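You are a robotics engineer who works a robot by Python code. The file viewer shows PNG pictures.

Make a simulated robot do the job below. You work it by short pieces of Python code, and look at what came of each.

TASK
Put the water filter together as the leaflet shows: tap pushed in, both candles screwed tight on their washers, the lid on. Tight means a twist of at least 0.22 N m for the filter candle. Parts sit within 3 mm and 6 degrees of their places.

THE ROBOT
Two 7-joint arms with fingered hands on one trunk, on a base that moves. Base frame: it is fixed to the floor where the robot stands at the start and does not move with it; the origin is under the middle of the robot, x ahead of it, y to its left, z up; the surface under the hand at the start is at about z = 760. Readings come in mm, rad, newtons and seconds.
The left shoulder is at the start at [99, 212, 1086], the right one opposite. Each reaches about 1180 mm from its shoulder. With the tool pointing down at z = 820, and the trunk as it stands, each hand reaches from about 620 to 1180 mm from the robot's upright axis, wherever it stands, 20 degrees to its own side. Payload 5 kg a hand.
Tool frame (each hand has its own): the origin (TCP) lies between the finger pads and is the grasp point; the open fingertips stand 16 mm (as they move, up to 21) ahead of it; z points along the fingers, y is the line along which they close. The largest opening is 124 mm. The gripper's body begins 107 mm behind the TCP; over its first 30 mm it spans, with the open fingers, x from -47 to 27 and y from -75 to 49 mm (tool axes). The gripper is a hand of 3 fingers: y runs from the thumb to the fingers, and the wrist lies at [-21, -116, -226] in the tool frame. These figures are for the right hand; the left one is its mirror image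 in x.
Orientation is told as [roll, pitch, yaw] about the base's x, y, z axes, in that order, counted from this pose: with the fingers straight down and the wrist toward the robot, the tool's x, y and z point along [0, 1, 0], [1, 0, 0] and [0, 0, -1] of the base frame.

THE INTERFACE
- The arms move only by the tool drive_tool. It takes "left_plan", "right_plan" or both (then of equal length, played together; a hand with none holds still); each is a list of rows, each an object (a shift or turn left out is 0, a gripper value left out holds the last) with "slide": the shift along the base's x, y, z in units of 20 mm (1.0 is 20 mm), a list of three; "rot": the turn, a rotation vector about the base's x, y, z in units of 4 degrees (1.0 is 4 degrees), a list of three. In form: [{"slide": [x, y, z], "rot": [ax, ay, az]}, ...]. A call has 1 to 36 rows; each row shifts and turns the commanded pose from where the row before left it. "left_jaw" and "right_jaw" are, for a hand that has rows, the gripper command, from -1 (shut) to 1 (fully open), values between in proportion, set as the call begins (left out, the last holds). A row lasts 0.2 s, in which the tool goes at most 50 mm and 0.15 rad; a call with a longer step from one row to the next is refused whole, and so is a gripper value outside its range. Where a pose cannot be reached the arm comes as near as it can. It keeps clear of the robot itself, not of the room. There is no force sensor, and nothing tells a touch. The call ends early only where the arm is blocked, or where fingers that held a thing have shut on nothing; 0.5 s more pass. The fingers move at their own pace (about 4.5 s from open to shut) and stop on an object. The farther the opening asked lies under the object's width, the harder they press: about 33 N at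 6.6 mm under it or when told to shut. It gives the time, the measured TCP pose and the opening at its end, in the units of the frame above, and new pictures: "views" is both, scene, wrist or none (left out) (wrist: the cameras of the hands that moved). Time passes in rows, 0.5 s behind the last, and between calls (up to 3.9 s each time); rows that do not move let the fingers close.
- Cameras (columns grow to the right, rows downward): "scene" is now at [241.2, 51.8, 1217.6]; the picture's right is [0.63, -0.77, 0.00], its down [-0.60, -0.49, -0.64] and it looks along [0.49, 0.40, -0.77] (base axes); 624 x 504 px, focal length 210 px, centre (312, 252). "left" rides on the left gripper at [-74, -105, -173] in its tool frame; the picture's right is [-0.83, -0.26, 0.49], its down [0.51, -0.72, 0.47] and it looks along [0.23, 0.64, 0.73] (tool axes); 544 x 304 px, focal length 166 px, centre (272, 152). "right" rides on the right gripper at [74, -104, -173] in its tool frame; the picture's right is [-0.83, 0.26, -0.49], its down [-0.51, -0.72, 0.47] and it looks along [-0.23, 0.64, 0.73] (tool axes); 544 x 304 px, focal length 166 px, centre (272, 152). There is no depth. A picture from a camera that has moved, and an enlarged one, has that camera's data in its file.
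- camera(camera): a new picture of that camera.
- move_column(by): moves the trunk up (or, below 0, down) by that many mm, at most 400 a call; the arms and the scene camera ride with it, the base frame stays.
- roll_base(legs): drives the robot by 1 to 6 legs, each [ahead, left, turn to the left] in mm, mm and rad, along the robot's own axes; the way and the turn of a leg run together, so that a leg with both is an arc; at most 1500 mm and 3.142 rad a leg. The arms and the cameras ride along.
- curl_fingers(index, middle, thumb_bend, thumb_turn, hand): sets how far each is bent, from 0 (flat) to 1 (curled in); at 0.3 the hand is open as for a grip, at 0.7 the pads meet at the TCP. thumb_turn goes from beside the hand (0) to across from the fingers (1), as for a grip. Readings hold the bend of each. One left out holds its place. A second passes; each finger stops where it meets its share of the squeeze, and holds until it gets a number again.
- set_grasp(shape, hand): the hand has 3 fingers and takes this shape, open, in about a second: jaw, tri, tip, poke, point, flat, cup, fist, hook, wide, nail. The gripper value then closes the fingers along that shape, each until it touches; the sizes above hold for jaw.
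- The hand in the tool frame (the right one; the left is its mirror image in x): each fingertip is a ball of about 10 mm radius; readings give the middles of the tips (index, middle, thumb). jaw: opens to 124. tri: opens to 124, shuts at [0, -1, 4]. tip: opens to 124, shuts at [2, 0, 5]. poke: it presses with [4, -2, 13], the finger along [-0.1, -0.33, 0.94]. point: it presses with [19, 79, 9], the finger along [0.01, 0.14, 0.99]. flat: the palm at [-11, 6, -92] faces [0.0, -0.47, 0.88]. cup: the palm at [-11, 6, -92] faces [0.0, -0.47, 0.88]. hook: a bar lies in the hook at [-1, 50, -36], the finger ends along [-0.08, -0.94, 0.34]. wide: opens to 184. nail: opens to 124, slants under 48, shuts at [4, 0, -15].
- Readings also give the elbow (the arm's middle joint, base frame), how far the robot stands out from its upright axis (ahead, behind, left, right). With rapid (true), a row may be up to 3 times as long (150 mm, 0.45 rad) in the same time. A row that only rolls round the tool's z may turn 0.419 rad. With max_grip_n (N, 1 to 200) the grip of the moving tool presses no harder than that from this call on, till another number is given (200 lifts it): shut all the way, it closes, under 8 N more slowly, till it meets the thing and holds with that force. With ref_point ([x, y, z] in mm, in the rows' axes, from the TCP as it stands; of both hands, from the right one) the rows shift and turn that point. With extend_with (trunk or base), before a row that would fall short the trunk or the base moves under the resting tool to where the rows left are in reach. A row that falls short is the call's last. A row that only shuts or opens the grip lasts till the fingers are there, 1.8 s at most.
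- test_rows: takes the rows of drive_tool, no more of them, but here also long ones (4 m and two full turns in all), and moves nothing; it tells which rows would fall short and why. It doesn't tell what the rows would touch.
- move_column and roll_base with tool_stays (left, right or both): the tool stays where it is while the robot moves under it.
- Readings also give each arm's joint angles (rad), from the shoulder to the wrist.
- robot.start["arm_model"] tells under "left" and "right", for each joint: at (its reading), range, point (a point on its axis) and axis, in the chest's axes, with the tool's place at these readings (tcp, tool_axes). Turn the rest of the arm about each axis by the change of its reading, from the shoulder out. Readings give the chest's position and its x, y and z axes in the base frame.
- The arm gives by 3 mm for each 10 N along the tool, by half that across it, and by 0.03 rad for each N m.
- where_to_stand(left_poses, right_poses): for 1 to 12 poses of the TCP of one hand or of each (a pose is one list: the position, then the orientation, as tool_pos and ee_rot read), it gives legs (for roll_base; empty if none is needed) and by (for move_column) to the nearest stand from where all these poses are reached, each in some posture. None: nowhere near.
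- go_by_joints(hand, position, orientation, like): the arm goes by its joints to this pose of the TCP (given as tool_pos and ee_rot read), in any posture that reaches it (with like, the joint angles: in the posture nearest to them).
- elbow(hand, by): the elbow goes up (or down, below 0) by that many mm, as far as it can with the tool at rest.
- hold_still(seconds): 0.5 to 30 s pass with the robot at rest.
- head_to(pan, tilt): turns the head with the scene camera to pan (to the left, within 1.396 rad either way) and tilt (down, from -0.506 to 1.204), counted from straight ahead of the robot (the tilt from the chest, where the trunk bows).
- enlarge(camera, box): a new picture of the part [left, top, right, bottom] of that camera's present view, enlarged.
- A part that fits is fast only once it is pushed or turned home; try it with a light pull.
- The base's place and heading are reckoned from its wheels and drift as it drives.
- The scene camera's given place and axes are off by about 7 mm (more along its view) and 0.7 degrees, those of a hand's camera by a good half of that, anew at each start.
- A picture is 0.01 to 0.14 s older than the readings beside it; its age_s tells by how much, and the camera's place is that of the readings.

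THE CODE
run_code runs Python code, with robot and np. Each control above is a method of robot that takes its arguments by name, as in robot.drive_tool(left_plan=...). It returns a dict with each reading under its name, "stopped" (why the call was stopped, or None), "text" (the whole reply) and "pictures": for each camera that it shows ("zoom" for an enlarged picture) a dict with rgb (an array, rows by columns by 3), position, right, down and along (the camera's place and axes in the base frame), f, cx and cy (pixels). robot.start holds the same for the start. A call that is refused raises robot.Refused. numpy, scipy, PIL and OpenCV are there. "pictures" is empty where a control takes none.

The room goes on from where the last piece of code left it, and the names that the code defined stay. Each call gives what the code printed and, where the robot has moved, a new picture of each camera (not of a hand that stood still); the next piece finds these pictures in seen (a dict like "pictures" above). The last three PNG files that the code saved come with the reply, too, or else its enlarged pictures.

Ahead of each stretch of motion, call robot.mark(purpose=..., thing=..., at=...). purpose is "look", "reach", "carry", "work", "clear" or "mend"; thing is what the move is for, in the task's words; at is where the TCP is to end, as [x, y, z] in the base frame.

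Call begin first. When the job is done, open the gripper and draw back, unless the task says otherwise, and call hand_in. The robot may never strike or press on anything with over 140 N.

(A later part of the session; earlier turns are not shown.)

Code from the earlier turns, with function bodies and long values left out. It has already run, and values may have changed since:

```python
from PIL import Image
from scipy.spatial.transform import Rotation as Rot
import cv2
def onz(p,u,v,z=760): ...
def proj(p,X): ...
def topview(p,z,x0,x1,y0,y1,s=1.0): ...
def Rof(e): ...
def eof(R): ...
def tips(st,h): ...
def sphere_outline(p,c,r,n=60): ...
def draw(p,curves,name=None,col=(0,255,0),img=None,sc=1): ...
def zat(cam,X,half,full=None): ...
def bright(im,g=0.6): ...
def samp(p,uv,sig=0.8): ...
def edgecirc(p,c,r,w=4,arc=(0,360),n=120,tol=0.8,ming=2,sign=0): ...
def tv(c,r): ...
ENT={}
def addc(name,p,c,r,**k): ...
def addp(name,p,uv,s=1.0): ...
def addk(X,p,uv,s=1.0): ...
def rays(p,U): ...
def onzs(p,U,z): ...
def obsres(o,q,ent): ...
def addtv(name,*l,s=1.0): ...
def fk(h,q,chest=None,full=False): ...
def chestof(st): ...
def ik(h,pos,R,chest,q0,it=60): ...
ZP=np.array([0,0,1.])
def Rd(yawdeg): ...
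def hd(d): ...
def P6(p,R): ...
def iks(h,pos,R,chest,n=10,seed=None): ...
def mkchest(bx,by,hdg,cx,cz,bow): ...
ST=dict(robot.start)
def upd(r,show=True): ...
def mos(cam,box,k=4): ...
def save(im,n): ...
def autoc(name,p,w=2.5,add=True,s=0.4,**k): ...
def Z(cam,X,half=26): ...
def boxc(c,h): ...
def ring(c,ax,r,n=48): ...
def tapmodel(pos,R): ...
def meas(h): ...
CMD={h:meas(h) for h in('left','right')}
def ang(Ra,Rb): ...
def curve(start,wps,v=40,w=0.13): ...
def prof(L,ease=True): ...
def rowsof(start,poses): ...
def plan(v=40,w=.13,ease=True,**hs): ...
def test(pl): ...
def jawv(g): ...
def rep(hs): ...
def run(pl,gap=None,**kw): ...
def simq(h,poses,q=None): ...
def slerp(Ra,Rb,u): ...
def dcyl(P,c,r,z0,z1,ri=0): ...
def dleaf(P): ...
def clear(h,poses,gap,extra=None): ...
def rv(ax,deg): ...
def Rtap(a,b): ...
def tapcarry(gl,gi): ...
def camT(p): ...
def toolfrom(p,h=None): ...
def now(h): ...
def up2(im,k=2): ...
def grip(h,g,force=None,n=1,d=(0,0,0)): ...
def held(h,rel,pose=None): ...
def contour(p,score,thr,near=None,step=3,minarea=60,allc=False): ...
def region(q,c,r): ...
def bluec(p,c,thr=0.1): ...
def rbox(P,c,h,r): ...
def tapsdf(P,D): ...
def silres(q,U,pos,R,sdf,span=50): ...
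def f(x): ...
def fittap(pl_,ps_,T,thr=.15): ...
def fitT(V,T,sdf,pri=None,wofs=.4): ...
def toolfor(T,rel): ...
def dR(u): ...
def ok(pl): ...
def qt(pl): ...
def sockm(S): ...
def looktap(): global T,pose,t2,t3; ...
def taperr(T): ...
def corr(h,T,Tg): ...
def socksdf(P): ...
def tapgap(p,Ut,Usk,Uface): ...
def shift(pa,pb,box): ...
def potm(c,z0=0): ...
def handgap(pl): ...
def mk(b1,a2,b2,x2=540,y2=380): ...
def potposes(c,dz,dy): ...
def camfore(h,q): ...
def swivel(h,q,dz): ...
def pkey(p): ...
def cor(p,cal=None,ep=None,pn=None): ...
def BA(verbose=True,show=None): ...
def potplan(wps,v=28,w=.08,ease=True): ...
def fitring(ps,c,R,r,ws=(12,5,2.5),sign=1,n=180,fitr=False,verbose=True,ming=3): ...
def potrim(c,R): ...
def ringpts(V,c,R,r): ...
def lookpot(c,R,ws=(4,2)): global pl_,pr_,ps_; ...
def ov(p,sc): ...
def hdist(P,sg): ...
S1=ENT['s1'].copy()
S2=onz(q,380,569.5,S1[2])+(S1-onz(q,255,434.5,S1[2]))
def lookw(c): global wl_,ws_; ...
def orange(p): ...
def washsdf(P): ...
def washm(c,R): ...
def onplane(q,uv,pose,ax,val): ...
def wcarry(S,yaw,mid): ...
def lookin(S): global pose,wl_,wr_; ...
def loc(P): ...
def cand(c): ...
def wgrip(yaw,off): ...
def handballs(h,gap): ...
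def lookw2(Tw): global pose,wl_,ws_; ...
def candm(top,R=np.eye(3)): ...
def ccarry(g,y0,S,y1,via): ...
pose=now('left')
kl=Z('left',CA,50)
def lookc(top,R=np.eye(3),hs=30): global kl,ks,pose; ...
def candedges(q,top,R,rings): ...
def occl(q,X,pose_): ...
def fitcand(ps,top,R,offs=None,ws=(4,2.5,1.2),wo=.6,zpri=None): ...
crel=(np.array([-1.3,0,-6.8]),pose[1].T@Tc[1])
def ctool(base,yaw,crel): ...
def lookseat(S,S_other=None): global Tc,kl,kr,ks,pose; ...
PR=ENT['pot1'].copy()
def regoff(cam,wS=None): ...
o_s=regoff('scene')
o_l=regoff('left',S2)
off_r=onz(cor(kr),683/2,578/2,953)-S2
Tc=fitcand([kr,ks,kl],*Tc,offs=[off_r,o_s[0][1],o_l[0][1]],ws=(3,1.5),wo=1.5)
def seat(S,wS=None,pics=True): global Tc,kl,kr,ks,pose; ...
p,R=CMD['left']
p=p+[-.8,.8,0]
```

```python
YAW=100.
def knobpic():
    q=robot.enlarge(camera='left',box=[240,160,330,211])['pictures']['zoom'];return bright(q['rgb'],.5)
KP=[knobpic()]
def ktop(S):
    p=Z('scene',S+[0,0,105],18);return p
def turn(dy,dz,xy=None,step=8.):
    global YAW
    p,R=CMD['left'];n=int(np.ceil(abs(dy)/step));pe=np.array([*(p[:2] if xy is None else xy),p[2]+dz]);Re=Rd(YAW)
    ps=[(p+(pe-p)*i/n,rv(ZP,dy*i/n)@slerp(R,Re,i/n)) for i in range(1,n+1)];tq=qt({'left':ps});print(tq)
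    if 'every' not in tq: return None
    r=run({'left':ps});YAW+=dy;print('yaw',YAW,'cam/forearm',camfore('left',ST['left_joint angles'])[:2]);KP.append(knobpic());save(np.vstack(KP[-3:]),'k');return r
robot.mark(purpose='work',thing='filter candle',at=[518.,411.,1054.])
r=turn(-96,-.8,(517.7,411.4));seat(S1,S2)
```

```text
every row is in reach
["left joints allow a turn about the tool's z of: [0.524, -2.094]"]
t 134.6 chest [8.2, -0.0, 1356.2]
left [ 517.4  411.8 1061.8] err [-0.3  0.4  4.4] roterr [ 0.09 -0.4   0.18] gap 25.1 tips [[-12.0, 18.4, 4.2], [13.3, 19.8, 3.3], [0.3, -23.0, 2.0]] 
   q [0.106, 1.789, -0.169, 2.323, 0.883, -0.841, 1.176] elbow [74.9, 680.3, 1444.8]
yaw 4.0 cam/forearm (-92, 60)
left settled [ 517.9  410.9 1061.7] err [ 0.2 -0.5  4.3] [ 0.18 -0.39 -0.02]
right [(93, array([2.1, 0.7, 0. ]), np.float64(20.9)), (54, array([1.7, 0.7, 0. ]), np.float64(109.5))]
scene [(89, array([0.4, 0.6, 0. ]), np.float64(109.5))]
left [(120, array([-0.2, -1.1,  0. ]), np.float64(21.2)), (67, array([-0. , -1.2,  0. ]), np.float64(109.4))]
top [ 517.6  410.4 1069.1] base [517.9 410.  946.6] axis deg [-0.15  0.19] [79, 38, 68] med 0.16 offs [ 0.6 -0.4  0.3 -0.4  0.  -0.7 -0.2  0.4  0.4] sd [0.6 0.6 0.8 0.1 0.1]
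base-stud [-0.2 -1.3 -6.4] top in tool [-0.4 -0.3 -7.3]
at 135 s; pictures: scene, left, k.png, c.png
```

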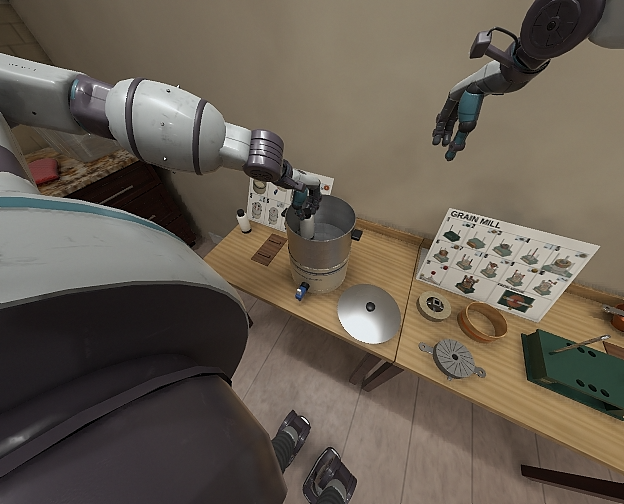

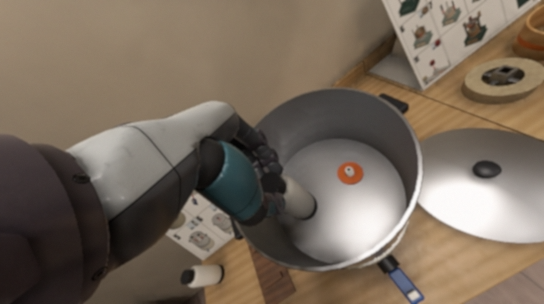

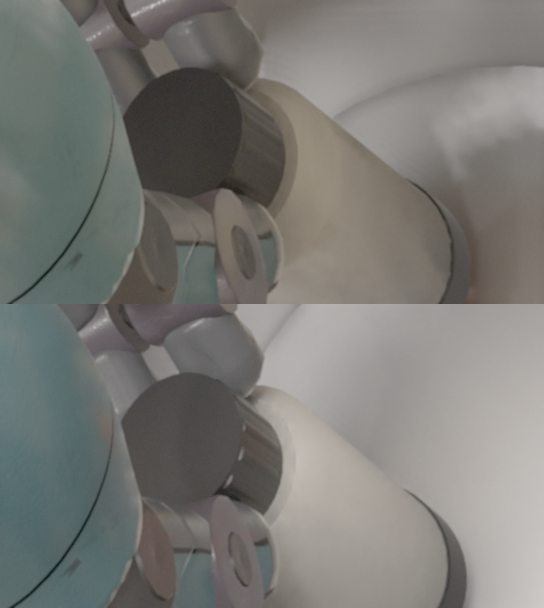

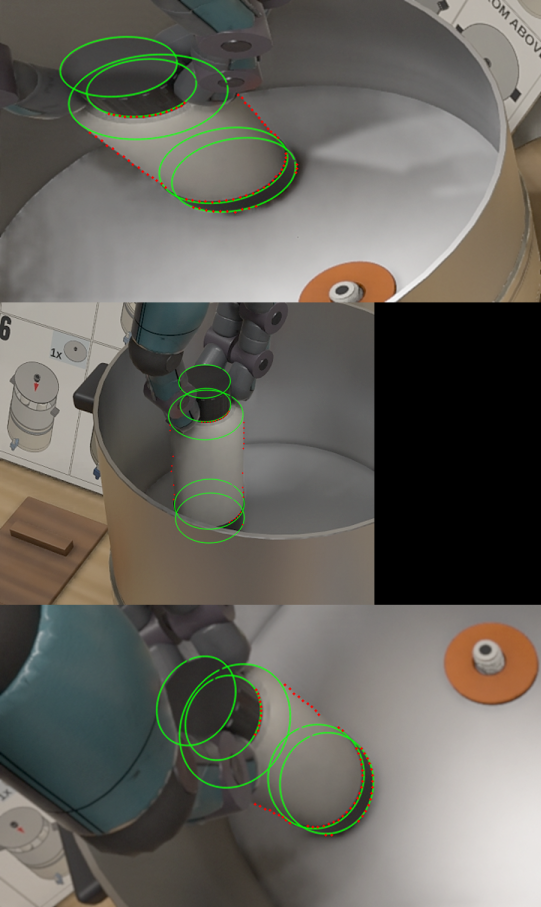

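```python
def ringz(cam,S,zoff,r_,z0,off,arc=50):
    p=Z(cam,np.array([S[0],S[1],z0+zoff]),34 if cam=='right' else 14);q=cor(p);q['position']=q['position']-off;o=q['position']-S;az=np.degrees(np.arctan2(o[1],o[0]))
    t=np.radians(np.linspace(az-arc,az+arc,40));zz=z0+np.linspace(-5,5,101)
    X=np.stack([np.tile(S[0]+r_*np.cos(t),(101,1)),np.tile(S[1]+r_*np.sin(t),(101,1)),np.tile(zz[:,None]+zoff,(1,40))],-1);v=np.sqrt(samp(p,proj(q,X),1.2)).sum(-1);g=np.gradient(v,axis=0)*(1 if zoff<50 else -1)
    m=~occl(q,X[50],pose)
    return round(float(np.median(zz[g.argmax(0)][m])),2) if m.sum()>4 else None
def basez(S,wS,z0):
    o_r=max(regoff('right',wS),key=lambda a:a[0])[1];o_s=regoff('scene')[0][1]
    print('base z: right',ringz('right',S,14.8,23.8,z0,o_r),'scene low',ringz('scene',S,14.8,23.8,z0,o_s),'scene knob',ringz('scene',S,103.2,16.2,z0,o_s),'right knob',ringz('right',S,103.2,16.2,z0,o_r))
basez(S1,S2,945)
r=turn(-88,-.8);pose=now('left');basez(S1,S2,945)
```

```text
right [(93, array([2.1, 0.7, 0. ]), np.float64(20.9)), (56, array([1.9, 0.7, 0. ]), np.float64(109.3))]
scene [(89, array([0.4, 0.6, 0. ]), np.float64(109.5))]
base z: right 944.3 scene low 944.7 scene knob 944.3 right knob 944.2
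every row is in reach
["left joints allow a turn about the tool's z of: [2.269, -0.873]"]
t 137.5 chest [8.5, 0.1, 1356.6]
left [ 518.4  411.6 1060.8] err [0.7 0.2 4.2] roterr [-0.03 -0.29  0.06] gap 24.4 tips [[-12.2, 19.4, 4.8], [12.9, 18.8, 4.0], [-0.6, -24.2, 3.5]] 
   q [-0.421, 1.833, 0.351, 1.897, 2.356, -0.956, -1.363] elbow [136.4, 668.4, 1439.8]
yaw -84.0 cam/forearm (52, 97)
left settled [ 520.6  412.7 1061.2] err [2.9 1.3 4.5] [ 0.07 -0.11  0.08]
right [(93, array([2. , 0.5, 0. ]), np.float64(20.9)), (46, array([1.6, 0.5, 0. ]), np.float64(109.5))]
scene [(87, array([0.4, 0.5, 0. ]), np.float64(109.5))]
base z: right 944.1 scene low 944.3 scene knob 944.15 right knob None
at 137 s; pictures: scene, left, k.png
```

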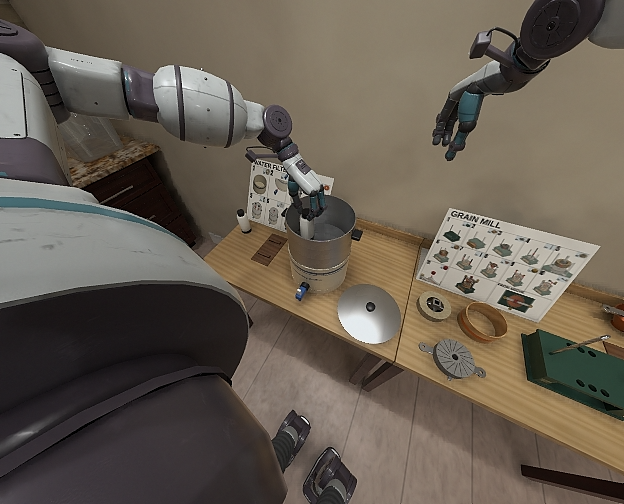

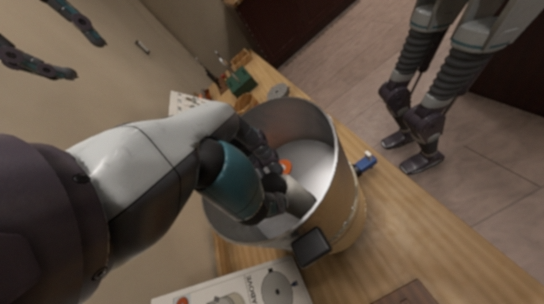

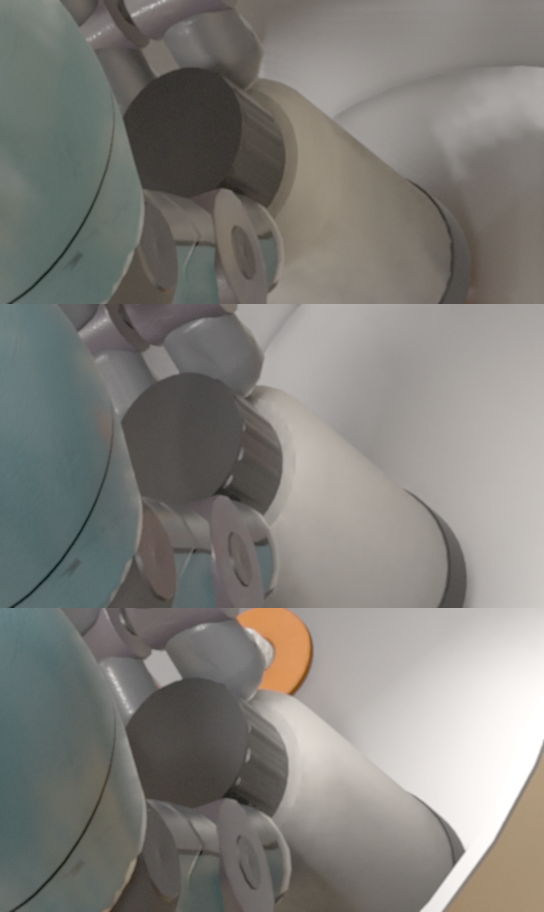

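```python
p,R=CMD['left'];ys=np.arange(-92,-212,-8);sq=simq('left',[(p,Rd(y)) for y in ys])
for y,a in list(zip(ys,sq))[::2]:
    q2=swivel('left',a[0],1440-a[3][2]);q3=swivel('left',a[0],1560-a[3][2]);print(y,a[0].round(2),camfore('left',a[0]),camfore('left',q2)[:2],camfore('left',q3)[:2],q3[4:].round(2))
```

```text
-92 [-0.53  1.85  0.46  1.86  2.37 -1.05 -1.48] (60, 92, array([ 152.,  668., 1435.])) (59, 93) (33, 105) [ 2.84 -0.86 -1.86]
-108 [-0.66  1.91  0.58  1.8   2.4  -1.2  -1.71] (68, 86, array([ 185.,  657., 1440.])) (68, 86) (38, 103) [ 2.82 -1.02 -2.05]
-124 [-0.73  1.98  0.63  1.76  2.4  -1.33 -1.93] (68, 86, array([ 217.,  642., 1449.])) (70, 84) (37, 103) [ 2.76 -1.15 -2.23]
-140 [-0.76  2.05  0.65  1.74  2.37 -1.45 -2.13] (63, 90, array([ 245.,  626., 1459.])) (67, 87) (32, 105) [ 2.67 -1.26 -2.39]
-156 [-0.78  2.11  0.65  1.74  2.31 -1.54 -2.32] (53, 96, array([ 269.,  610., 1469.])) (60, 92) (24, 107) [ 2.56 -1.35 -2.54]
-172 [-0.78  2.17  0.65  1.76  2.22 -1.6  -2.51] (40, 102, array([ 286.,  596., 1479.])) (49, 98) (14, 109) [ 2.43 -1.41 -2.69]
-188 [-0.78  2.21  0.64  1.81  2.11 -1.64 -2.7 ] (25, 107, array([ 298.,  584., 1489.])) (36, 104) (3, 110) [ 2.28 -1.46 -2.83]
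-204 [-0.76  2.24  0.62  1.87  1.99 -1.66 -2.87] (8, 110, array([ 305.,  575., 1499.])) (21, 108) (-9, 109) [ 2.12 -1.49 -2.96]
at 137 s; pictures: none, as the robot has not moved
```

```python
r=turn(-64,0);pose=now('left');basez(S1,S2,944)
r=turn(-56,0);pose=now('left');basez(S1,S2,943)
```

```text
every row is in reach
["left joints allow a turn about the tool's z of: [1.222, -1.92]"]
t 139.4 chest [6.8, 0.5, 1356.7]
left [ 518.   411.  1060.4] err [ 0.3 -0.4  3.8] roterr [-0.25 -0.36  0.23] gap 24.3 tips [[-12.2, 19.4, 4.8], [12.3, 19.1, 4.1], [-1.7, -24.3, 3.1]] 
   q [-0.716, 2.121, 0.56, 1.735, 2.389, -1.459, -2.265] elbow [260.1, 609.1, 1483.5]
yaw -148.0 cam/forearm (54, 96)
left settled [ 519.6  408.8 1060.8] err [ 1.9 -2.6  4.2] [-0.15 -0.49  0.1 ]
right [(92, array([0.8, 0.1, 0. ]), np.float64(20.9)), (46, array([0.8, 0.4, 0. ]), np.float64(109.4))]
scene [(98, array([0.4, 0.4, 0. ]), np.float64(109.5))]
base z: right 943.6 scene low 944.0 scene knob None right knob 943.5
every row is in reach
["left joints allow a turn about the tool's z of: [0.175, -2.967]"]
t 141.3 chest [6.3, 1.0, 1356.7]
left [ 518.2  410.9 1060.2] err [ 0.5 -0.5  3.6] roterr [0.01 0.31 0.02] gap 24.2 tips [[-11.2, 19.7, 4.7], [12.3, 20.1, 3.7], [-0.8, -23.2, 2.9]] 
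   q [-0.745, 2.257, 0.6, 1.857, 2.011, -1.651, -2.887] elbow [306.8, 565.8, 1504.6]
yaw -204.0 cam/forearm (6, 110)
left settled [ 519.4  407.6 1059.4] err [ 1.7 -3.8  2.7] [-0.02  0.24 -0.07]
right [(93, array([1.1, 0.1, 0. ]), np.float64(20.9)), (38, array([1.5, 0.1, 0. ]), np.float64(108.9))]
scene [(80, array([0.5, 0.5, 0. ]), np.float64(109.5))]
base z: right 943.0 scene low 943.6 scene knob 943.3 right knob 943.2
at 141 s; pictures: scene, left, k.png
```

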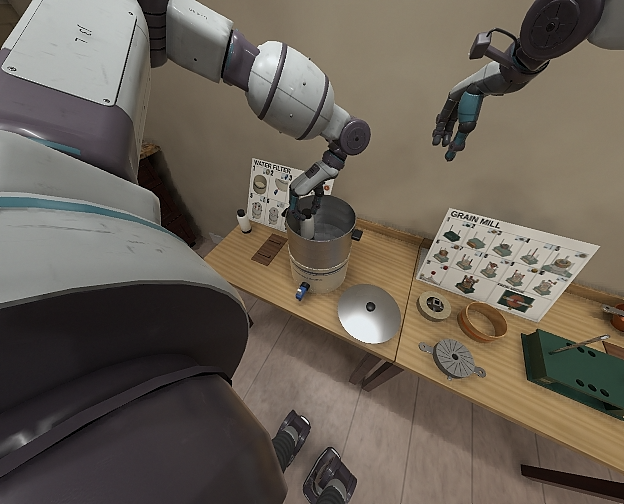

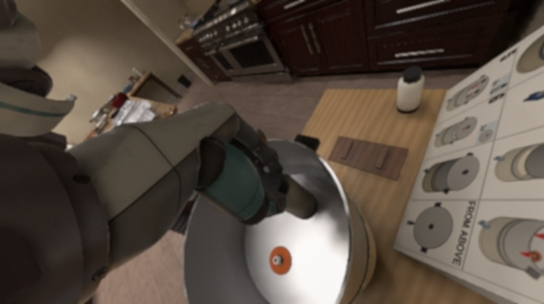

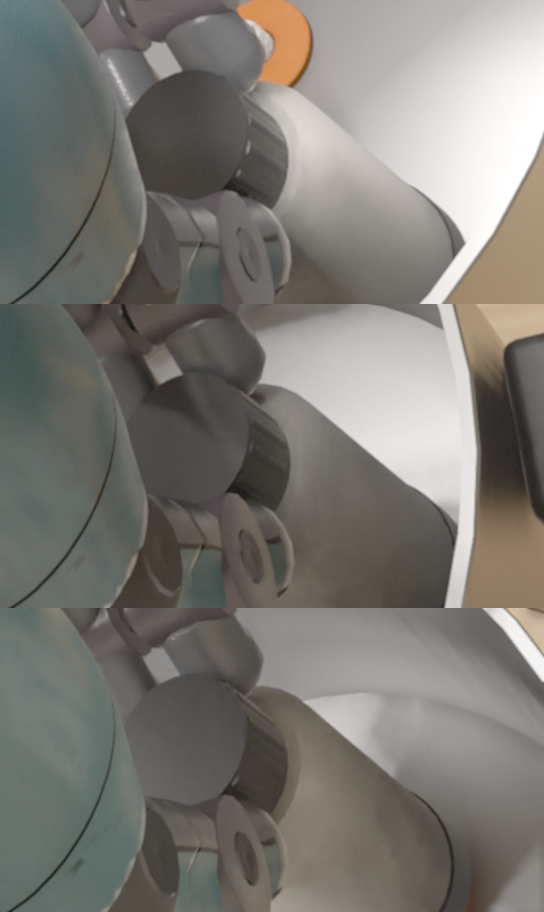

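```python
def rewind(to,zgrip,xy):
    global YAW
    p,R=CMD['left'];r=run({'left':[(p+[0,0,2.5],R),(p+[0,0,3.5],R),(p+[0,0,5],R)]},gap={'left':48})
    p,R=CMD['left'];dy=to-YAW;us=prof(dy/17);ps=[(p,rv(ZP,dy*u)@R) for u in us];tq=qt({'left':ps});print(tq)
    if 'every' not in tq: return False
    r=run({'left':ps});YAW=to;return not r['stopped']
okk=rewind(116,None,None);pose=now('left');basez(S1,S2,943)
```

```text
["left joints allow a turn about the tool's z of: [0.175, -4.538]"]
t 143.1 chest [7.1, 0.8, 1356.7]
left [ 518.5  410.7 1058.9] err [ 0.8 -0.7 -2.7] roterr [-0.03  0.2   0.02] gap 48.4 tips [[-12.2, 33.8, 5.5], [12.2, 34.3, 4.9], [0.1, -35.3, 2.5]] 
   q [-0.742, 2.255, 0.599, 1.864, 2.009, -1.649, -2.883] elbow [307.6, 569.5, 1504.3]
every row is in reach
["left joints allow a turn about the tool's z of: [5.76, -0.175]"]
t 148.2 chest [8.3, 0.1, 1356.4]
left [ 517.1  410.2 1059.4] err [-0.6 -1.2 -2.2] roterr [0.21 0.23 0.37] gap 48.8 tips [[-12.2, 33.8, 5.5], [12.2, 34.3, 4.9], [0.1, -35.3, 2.5]] 
   q [-0.724, 2.21, 0.637, 2.065, 1.599, -1.688, 2.979] elbow [294.5, 585.5, 1499.1]
left settled [ 518.7  408.4 1057.6] err [ 1. -3. -4.] [0.   0.25 0.15]
right [(93, array([1.1, 0.1, 0. ]), np.float64(21.0)), (39, array([ 1.3, -0.1,  0. ]), np.float64(109.0))]
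scene [(85, array([0.6, 0.3, 0. ]), np.float64(109.5))]
base z: right 943.3 scene low 943.7 scene knob 943.45 right knob None
at 148 s; pictures: scene, left, 799_zoom.png, 801_zoom.png, 803_zoom.png
```

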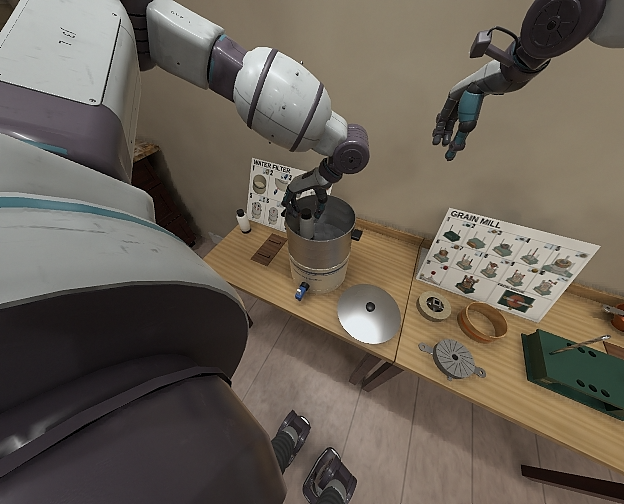

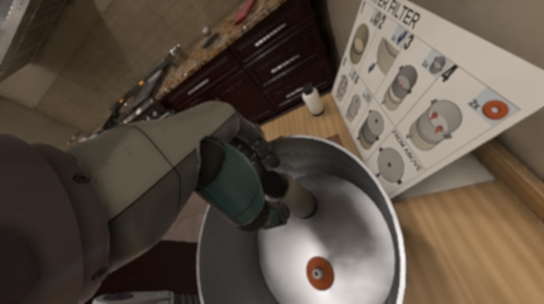

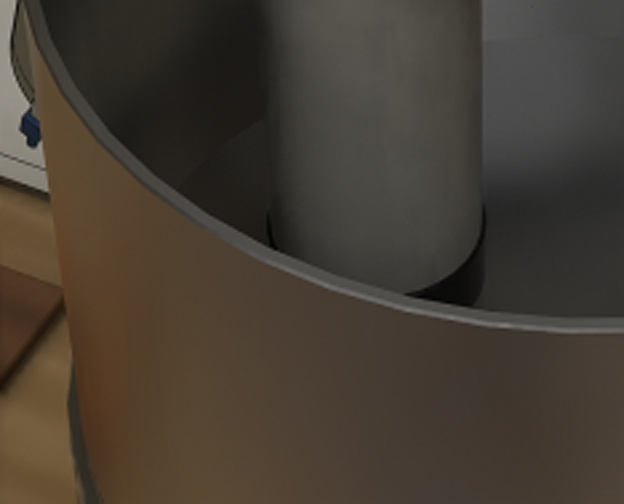

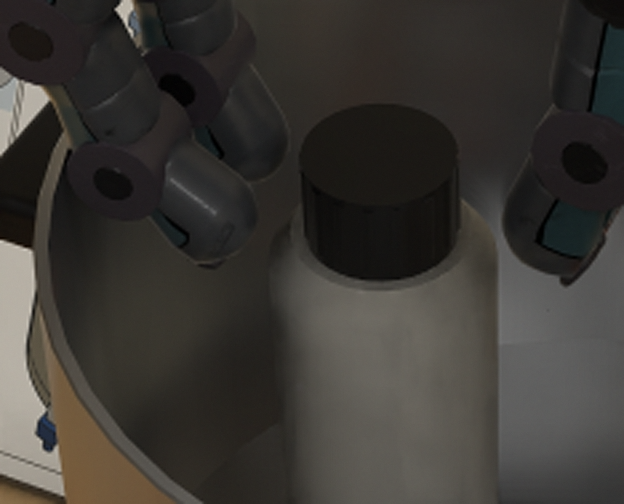

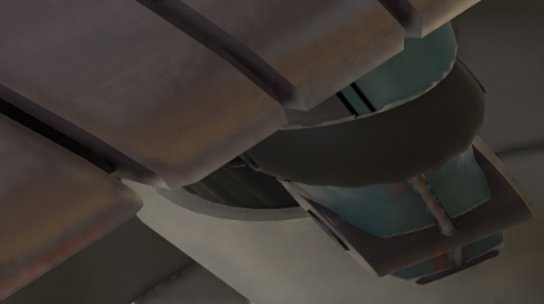

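```python
r=grip('left',19,30,n=4,d=(0,.8,1.5));KP.append(knobpic())
r=turn(-96,-.9);pose=now('left');basez(S1,S2,942.5)
```

```text
["left joints allow a turn about the tool's z of: [5.76, -0.175]"]
t 149.8 chest [8.5, 0.2, 1356.4]
left [ 518.5  410.2 1060.4] err [ 0.8 -2.  -2.7] roterr [0.21 0.23 0.25] gap 23.9 tips [[-11.5, 20.0, 4.0], [13.2, 18.4, 3.6], [-0.1, -22.4, 2.4]] 
   q [-0.721, 2.208, 0.635, 2.065, 1.599, -1.689, 2.976] elbow [289.6, 583.1, 1503.4]
every row is in reach
["left joints allow a turn about the tool's z of: [4.189, -1.745]"]
t 152.7 chest [10.0, 0.9, 1354.9]
left [ 518.9  411.3 1060.2] err [ 1.2 -0.9 -2. ] roterr [ 0.27 -0.57 -0.  ] gap 23.0 tips [[-11.6, 20.2, 4.5], [13.2, 18.4, 3.6], [-0.9, -22.8, 2.9]] 
   q [-0.223, 1.674, 0.244, 2.365, 0.813, -1.168, 1.401] elbow [87.3, 688.4, 1387.3]
yaw 20 cam/forearm (-103, 39)
left settled [ 518.4  411.8 1060.1] err [ 0.7 -0.4 -2.1] [ 0.23 -0.4  -0.01]
right [(93, array([1.6, 0.8, 0. ]), np.float64(21.0)), (56, array([1.5, 0.8, 0. ]), np.float64(109.6))]
scene [(92, array([1.1, 0.3, 0. ]), np.float64(109.5))]
base z: right 943.0 scene low 943.4 scene knob 943.1 right knob 943.1
at 153 s; pictures: scene, left, k.png
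```

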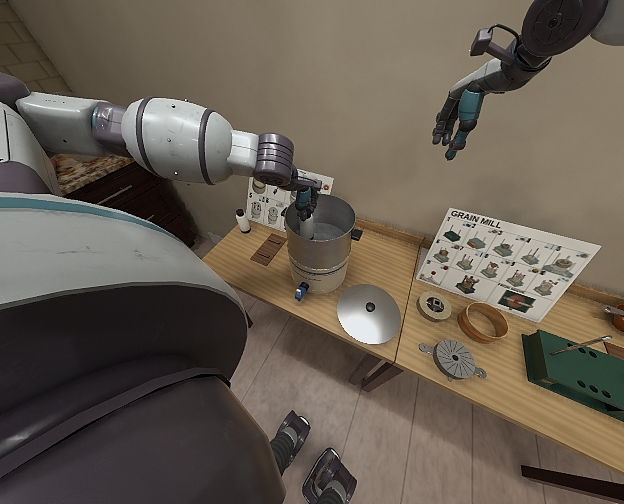

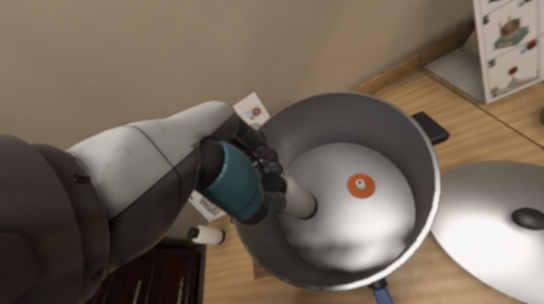

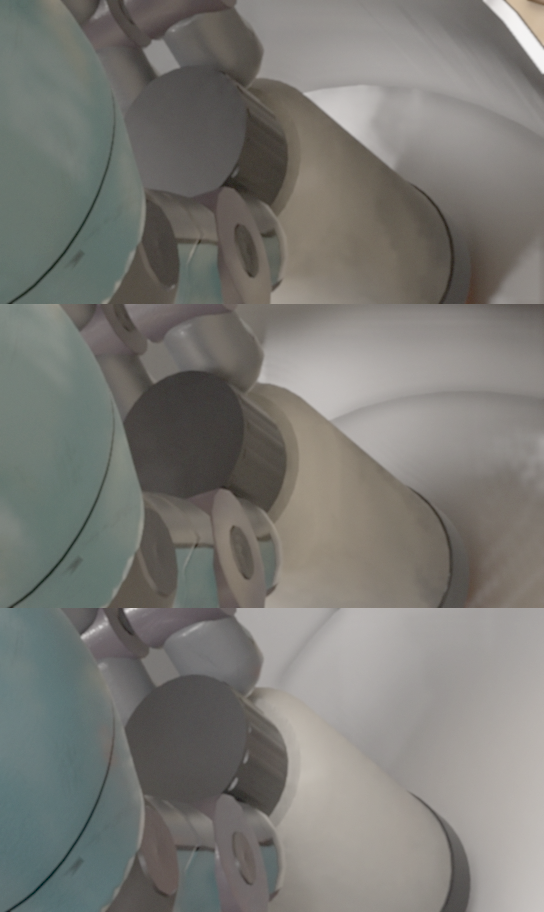

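```python
r=turn(-80,-2);pose=now('left');basez(S1,S2,942.5)
def loaded():
    t=np.array(ST['left_fingertips']);return abs(t[2,0]+.5)>2.5 or abs((t[0,0]+t[1,0])/2-.6)>2.2
if not loaded():
    r=turn(-72,-.4);pose=now('left');basez(S1,S2,942)
```

```text
every row is in reach
["left joints allow a turn about the tool's z of: [2.793, -3.316]"]
t 155.1 chest [9.1, -1.2, 1356.2]
left [ 519.1  412.6 1059.7] err [ 1.4  0.4 -0.5] roterr [-0.17 -0.16  0.24] gap 23.0 tips [[-11.6, 20.2, 4.5], [13.2, 18.4, 3.6], [1.3, -23.1, 1.9]] 
   q [-0.223, 1.634, 0.264, 2.019, 1.984, -0.855, -0.778] elbow [75.9, 688.0, 1373.0]
yaw -60 cam/forearm (31, 105)
left settled [ 519.5  411.5 1059.7] err [ 1.8 -0.7 -0.5] [-0.05 -0.17  0.06]
right [(92, array([ 1.8, -0.1,  0. ]), np.float64(20.9)), (47, array([ 1.9, -0.1,  0. ]), np.float64(109.3))]
scene [(88, array([ 1.1, -0.1,  0. ]), np.float64(109.5))]
base z: right 942.35 scene low 942.8 scene knob 942.6 right knob None
every row is in reach
["left joints allow a turn about the tool's z of: [1.396, -4.363]"]
t 157.3 chest [9.4, -1.4, 1356.2]
left [ 518.8  412.1 1059.7] err [ 1.1 -0.1 -0.1] roterr [-0.24 -0.09  0.05] gap 22.7 tips [[-11.6, 20.2, 4.5], [13.2, 18.4, 3.6], [1.3, -23.1, 1.9]] 
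   q [-0.698, 2.044, 0.565, 1.742, 2.431, -1.37, -2.061] elbow [235.1, 628.5, 1469.0]
yaw -132 cam/forearm (63, 90)
left settled [ 521.9  411.3 1059.5] err [ 4.2 -0.9 -0.4] [-0.09 -0.17  0.04]
right [(93, array([ 1.8, -0.1,  0. ]), np.float64(20.9)), (42, array([ 2.1, -0.2,  0. ]), np.float64(109.2))]
scene [(96, array([ 1.1, -0.3,  0. ]), np.float64(109.5))]
base z: right 941.85 scene low None scene knob 938.0 right knob 941.8
at 157 s; pictures: scene, left, k.png
```

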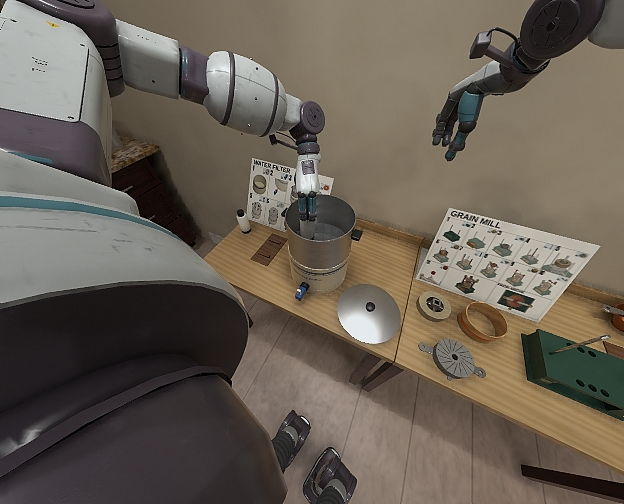

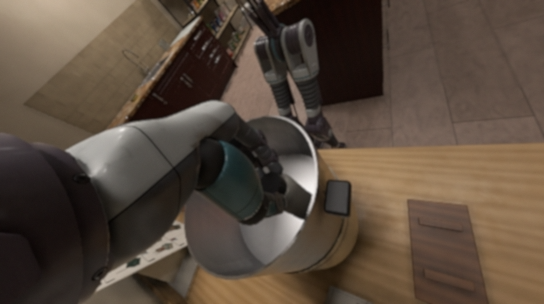

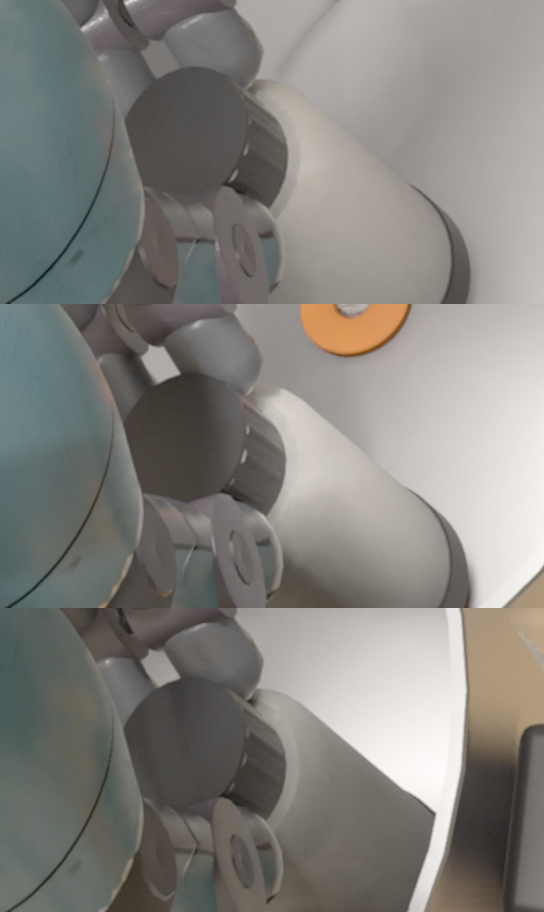

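```python
r=turn(-72,-.4);pose=now('left');basez(S1,S2,941.5)
```

```text
every row is in reach
["left joints allow a turn about the tool's z of: [0.175, -3.665]"]
t 159.6 chest [9.0, -1.5, 1356.1]
left [ 519.   410.1 1058.8] err [ 1.3 -2.1 -0.6] roterr [ 0.08 -0.1   0.07] gap 23.3 tips [[-11.6, 20.2, 4.5], [13.2, 18.4, 3.6], [0.1, -22.6, 3.0]] 
   q [-0.754, 2.236, 0.623, 1.864, 1.991, -1.663, -2.876] elbow [307.7, 574.7, 1498.6]
yaw -204 cam/forearm (8, 110)
left settled [ 519.9  409.1 1058.7] err [ 2.2 -3.1 -0.8] [-0.03 -0.03 -0.08]
right [(92, array([1.5, 0.3, 0. ]), np.float64(20.9)), (43, array([1.5, 0.5, 0. ]), np.float64(109.3))]
scene [(79, array([0.7, 0.2, 0. ]), np.float64(109.5))]
base z: right 941.8 scene low None scene knob 941.8 right knob 941.9
at 160 s; pictures: scene, left, k.png
```

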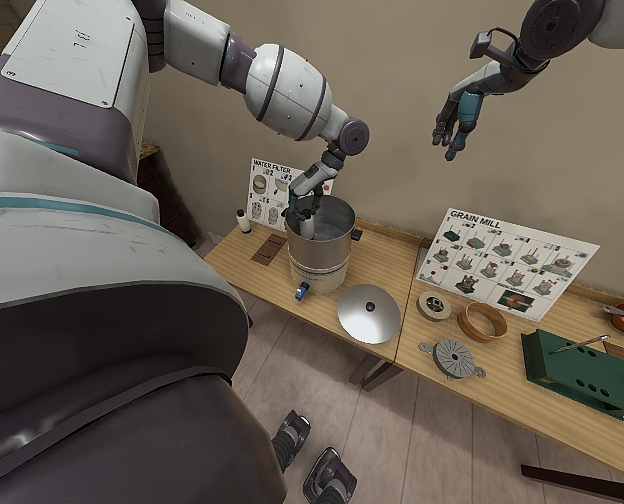

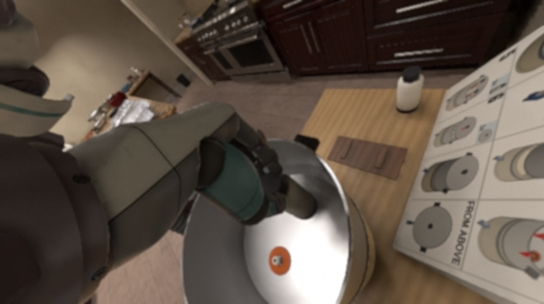

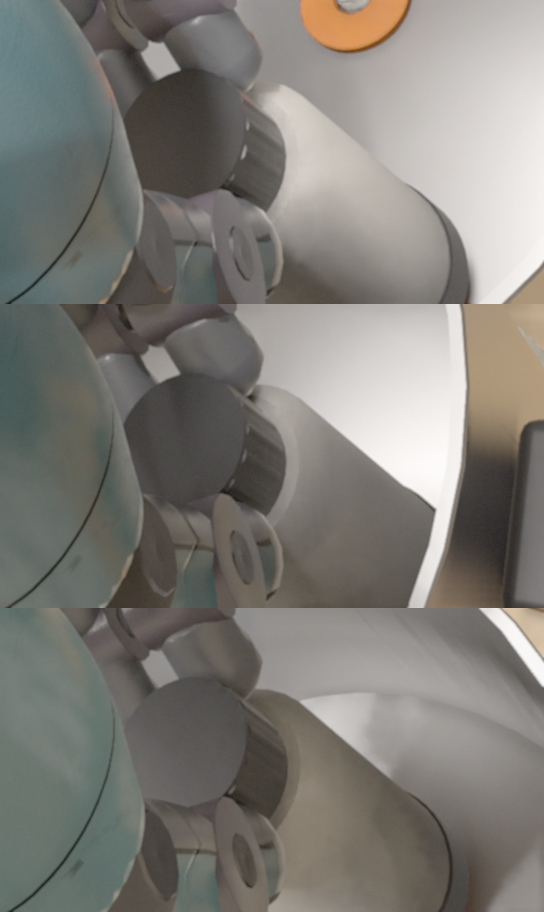

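```python
import inspect
robot.mark(purpose='work',thing='filter candle',at=[517.7,412.2,1057.5])
print(rewind(116,None,None))
pose=now('left');print(pose[0])
basez(S1,S2,942)
```

```text
["left joints allow a turn about the tool's z of: [0.175, -3.665]"]
t 160.8 chest [8.7, -0.8, 1356.2]
left [ 517.6  412.1 1063.1] err [-0.1 -0.1 -1.3] roterr [ 0.23 -0.04  0.13] gap 44.8 tips [[-11.8, 31.2, 5.3], [13.3, 33.0, 4.5], [-0.3, -35.1, 3.3]] 
   q [-0.749, 2.236, 0.623, 1.868, 1.995, -1.67, -2.873] elbow [301.4, 573.1, 1502.1]
every row is in reach
["left joints allow a turn about the tool's z of: [5.76, -0.175]"]
t 165.7 chest [8.2, 0.2, 1357.9]
left [ 517.9  412.5 1063.3] err [ 0.2  0.3 -1.1] roterr [ 0.13 -0.13  0.31] gap 49.2 tips [[-11.8, 33.0, 5.2], [12.8, 33.2, 5.0], [-0.3, -36.7, 3.3]] 
   q [-0.696, 2.225, 0.599, 2.066, 1.613, -1.663, 2.978] elbow [293.3, 576.7, 1513.3]
True
left settled [ 518.6  409.5 1063.1] err [ 0.9 -2.7 -1.3] [ 0.07 -0.07  0.31]
[ 518.641  409.51  1063.144]
right [(92, array([0.7, 0.9, 0. ]), np.float64(21.1)), (43, array([0.4, 1.2, 0. ]), np.float64(109.8))]
scene [(84, array([0.6, 0.1, 0. ]), np.float64(109.5))]
base z: right 942.3 scene low None scene knob 941.9 right knob None
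at 166 s; pictures: scene, left, 895_zoom.png, 897_zoom.png, 899_zoom.png
```

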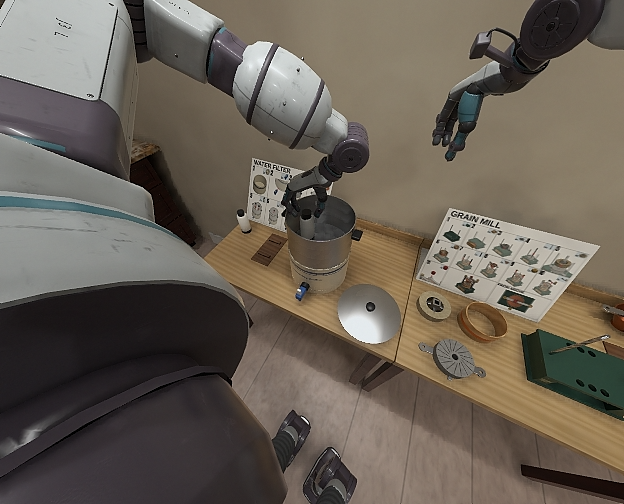

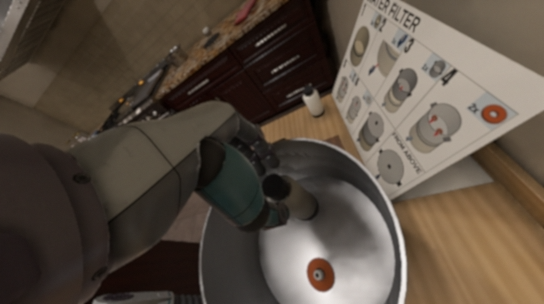

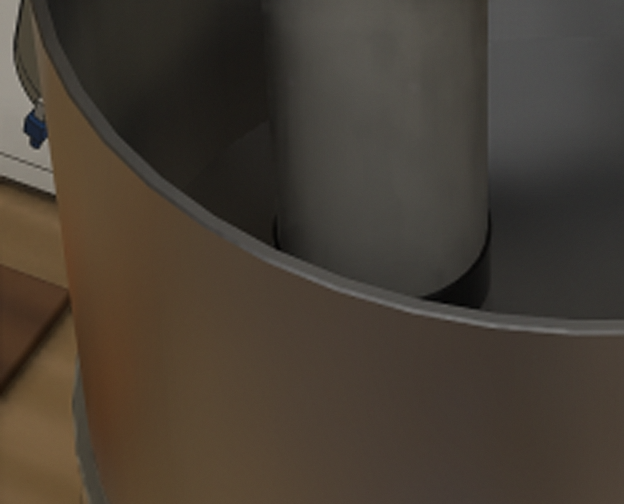

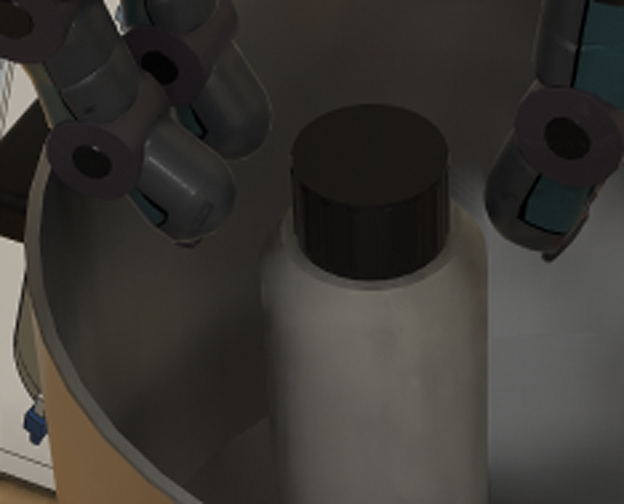

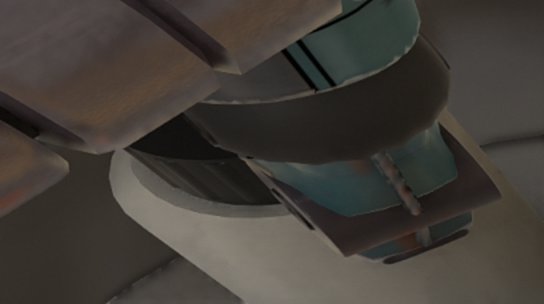

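```python
r=grip('left',19,30,n=4,d=(0,0,-5.8))
KP.append(knobpic())
r=turn(-96,-.4);print(loaded())
pose=now('left');basez(S1,S2,941.5)
```

```text
["left joints allow a turn about the tool's z of: [5.76, -0.175]"]
t 167.2 chest [8.2, 0.0, 1358.0]
left [ 517.7  411.4 1057.8] err [ 0.  -0.8 -0.8] roterr [0.39 0.12 0.14] gap 22.9 tips [[-12.8, 19.2, 4.7], [11.3, 22.0, 5.3], [-0.5, -24.9, 4.1]] 
   q [-0.707, 2.232, 0.595, 2.065, 1.607, -1.656, 2.979] elbow [292.9, 576.2, 1511.5]
every row is in reach
["left joints allow a turn about the tool's z of: [4.189, -1.745]"]
t 170.2 chest [7.7, 0.3, 1358.0]
left [ 519.1  410.1 1057.5] err [ 1.4 -2.1 -0.7] roterr [ 0.85 -0.67 -0.06] gap 23.9 tips [[-11.3, 19.8, 4.3], [11.3, 22.0, 5.3], [1.4, -23.8, 2.8]] 
   q [-0.23, 1.735, 0.19, 2.358, 0.787, -1.122, 1.461] elbow [95.6, 680.8, 1412.6]
yaw 20 cam/forearm (-105, 33)
False
left settled [ 517.1  412.6 1056.9] err [-0.6  0.4 -1.3] [ 0.86 -0.49 -0.08]
right [(92, array([0.5, 0.5, 0. ]), np.float64(21.0)), (55, array([0.5, 0.7, 0. ]), np.float64(109.5))]
scene [(88, array([ 0.6, -0.4,  0. ]), np.float64(109.5))]
base z: right 941.6 scene low None scene knob 941.4 right knob 941.9
at 170 s; pictures: scene, left, k.png
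```

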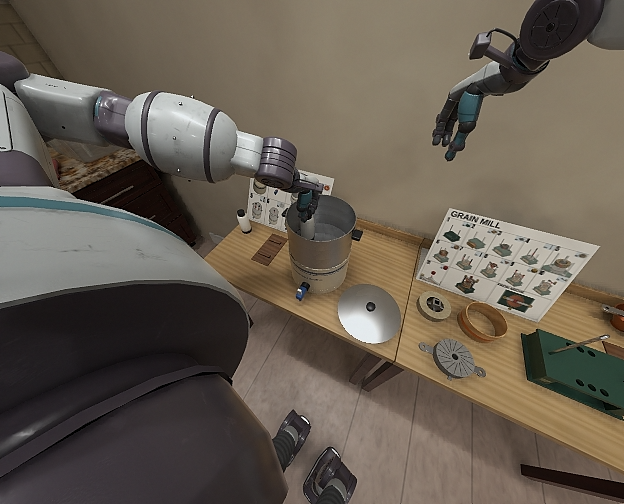

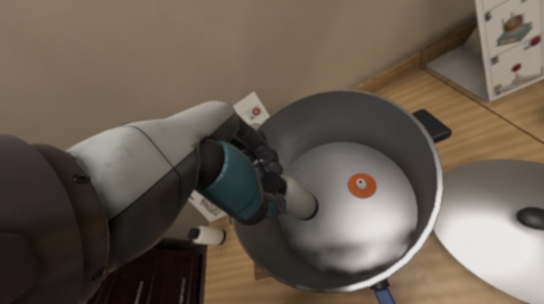

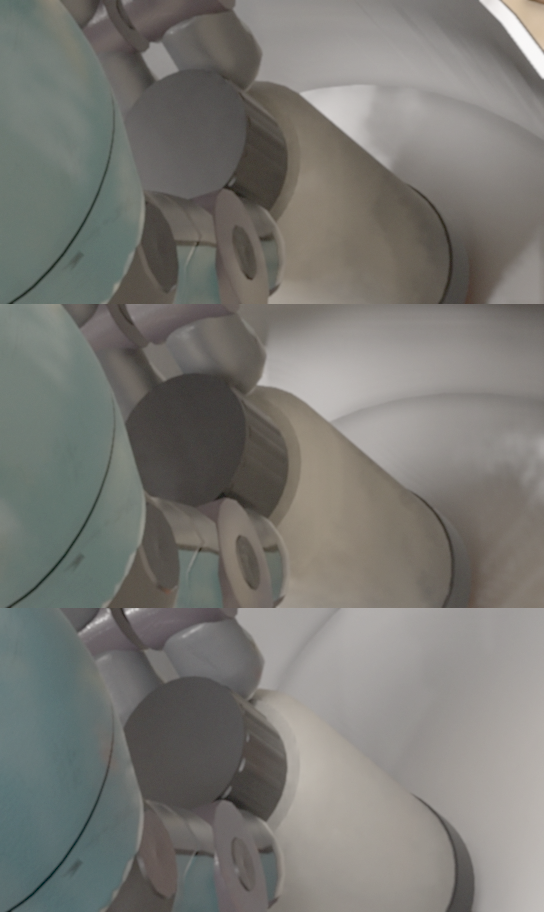

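```python
r=turn(-80,-.3);print(loaded())
pose=now('left');basez(S1,S2,941.)
```

```text
every row is in reach
["left joints allow a turn about the tool's z of: [2.793, -3.316]"]
t 172.7 chest [9.8, 0.1, 1355.7]
left [ 518.8  411.2 1057.8] err [ 1.1 -1.  -0.1] roterr [-0.34 -0.33  0.18] gap 23.4 tips [[-13.2, 18.3, 4.8], [11.8, 21.6, 4.4], [-0.3, -23.7, 2.7]] 
   q [-0.152, 1.648, 0.18, 2.019, 2.005, -0.833, -0.792] elbow [76.1, 686.4, 1378.9]
yaw -60 cam/forearm (29, 106)
False
left settled [ 519.9  410.7 1056.9] err [ 2.2 -1.5 -1. ] [-0.39 -0.39  0.2 ]
right [(94, array([0.3, 0.8, 0. ]), np.float64(21.0)), (46, array([-0.1,  1.3,  0. ]), np.float64(109.8))]
scene [(88, array([0.1, 0.3, 0. ]), np.float64(109.5))]
base z: right 941.55 scene low None scene knob 941.05 right knob None
at 173 s; pictures: scene, left, k.png
```

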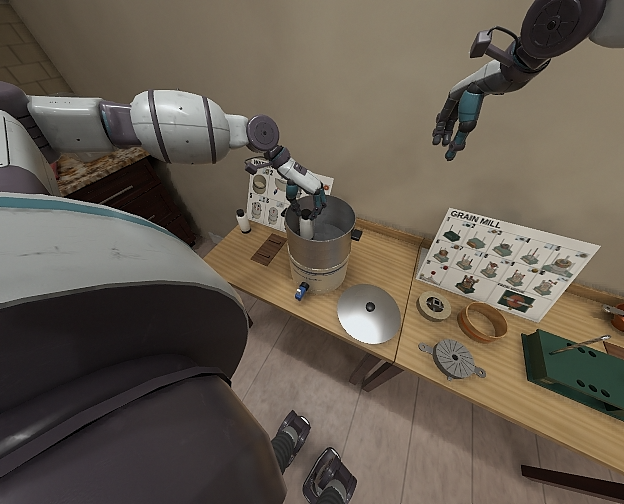

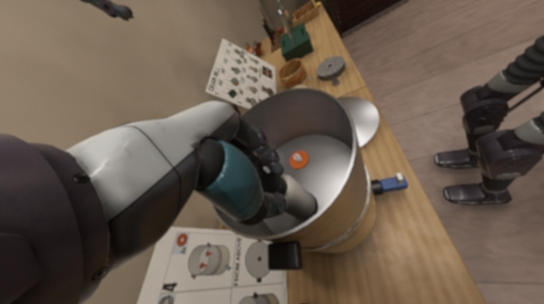

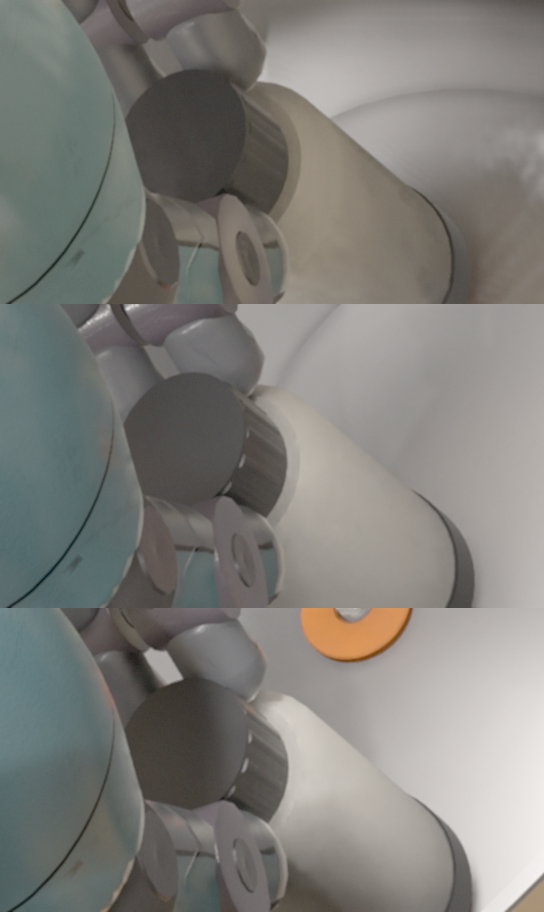

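```python
r=turn(-72,-.3);print(loaded())
pose=now('left');basez(S1,S2,941.)
```

```text
every row is in reach
["left joints allow a turn about the tool's z of: [1.396, -4.538]"]
t 174.9 chest [9.5, 0.1, 1355.7]
left [ 516.7  411.4 1056.8] err [-1.  -0.8 -0.8] roterr [-0.91  0.36  0.05] gap 23.4 tips [[-12.0, 19.6, 4.8], [12.7, 21.3, 5.2], [-1.7, -24.0, 3.4]] 
   q [-0.696, 2.049, 0.555, 1.738, 2.447, -1.372, -2.075] elbow [237.5, 627.9, 1470.2]
yaw -132 cam/forearm (62, 91)
False
left settled [ 518.8  409.6 1056.7] err [ 1.1 -2.6 -0.9] [-0.71  0.2   0.02]
right [(95, array([-0.1,  1.1,  0. ]), np.float64(21.0)), (42, array([-0.4,  1.5,  0. ]), np.float64(109.6))]
scene [(98, array([-0.4,  0.5,  0. ]), np.float64(109.5))]
base z: right 941.3 scene low None scene knob None right knob 941.9
at 175 s; pictures: scene, left, k.png
```

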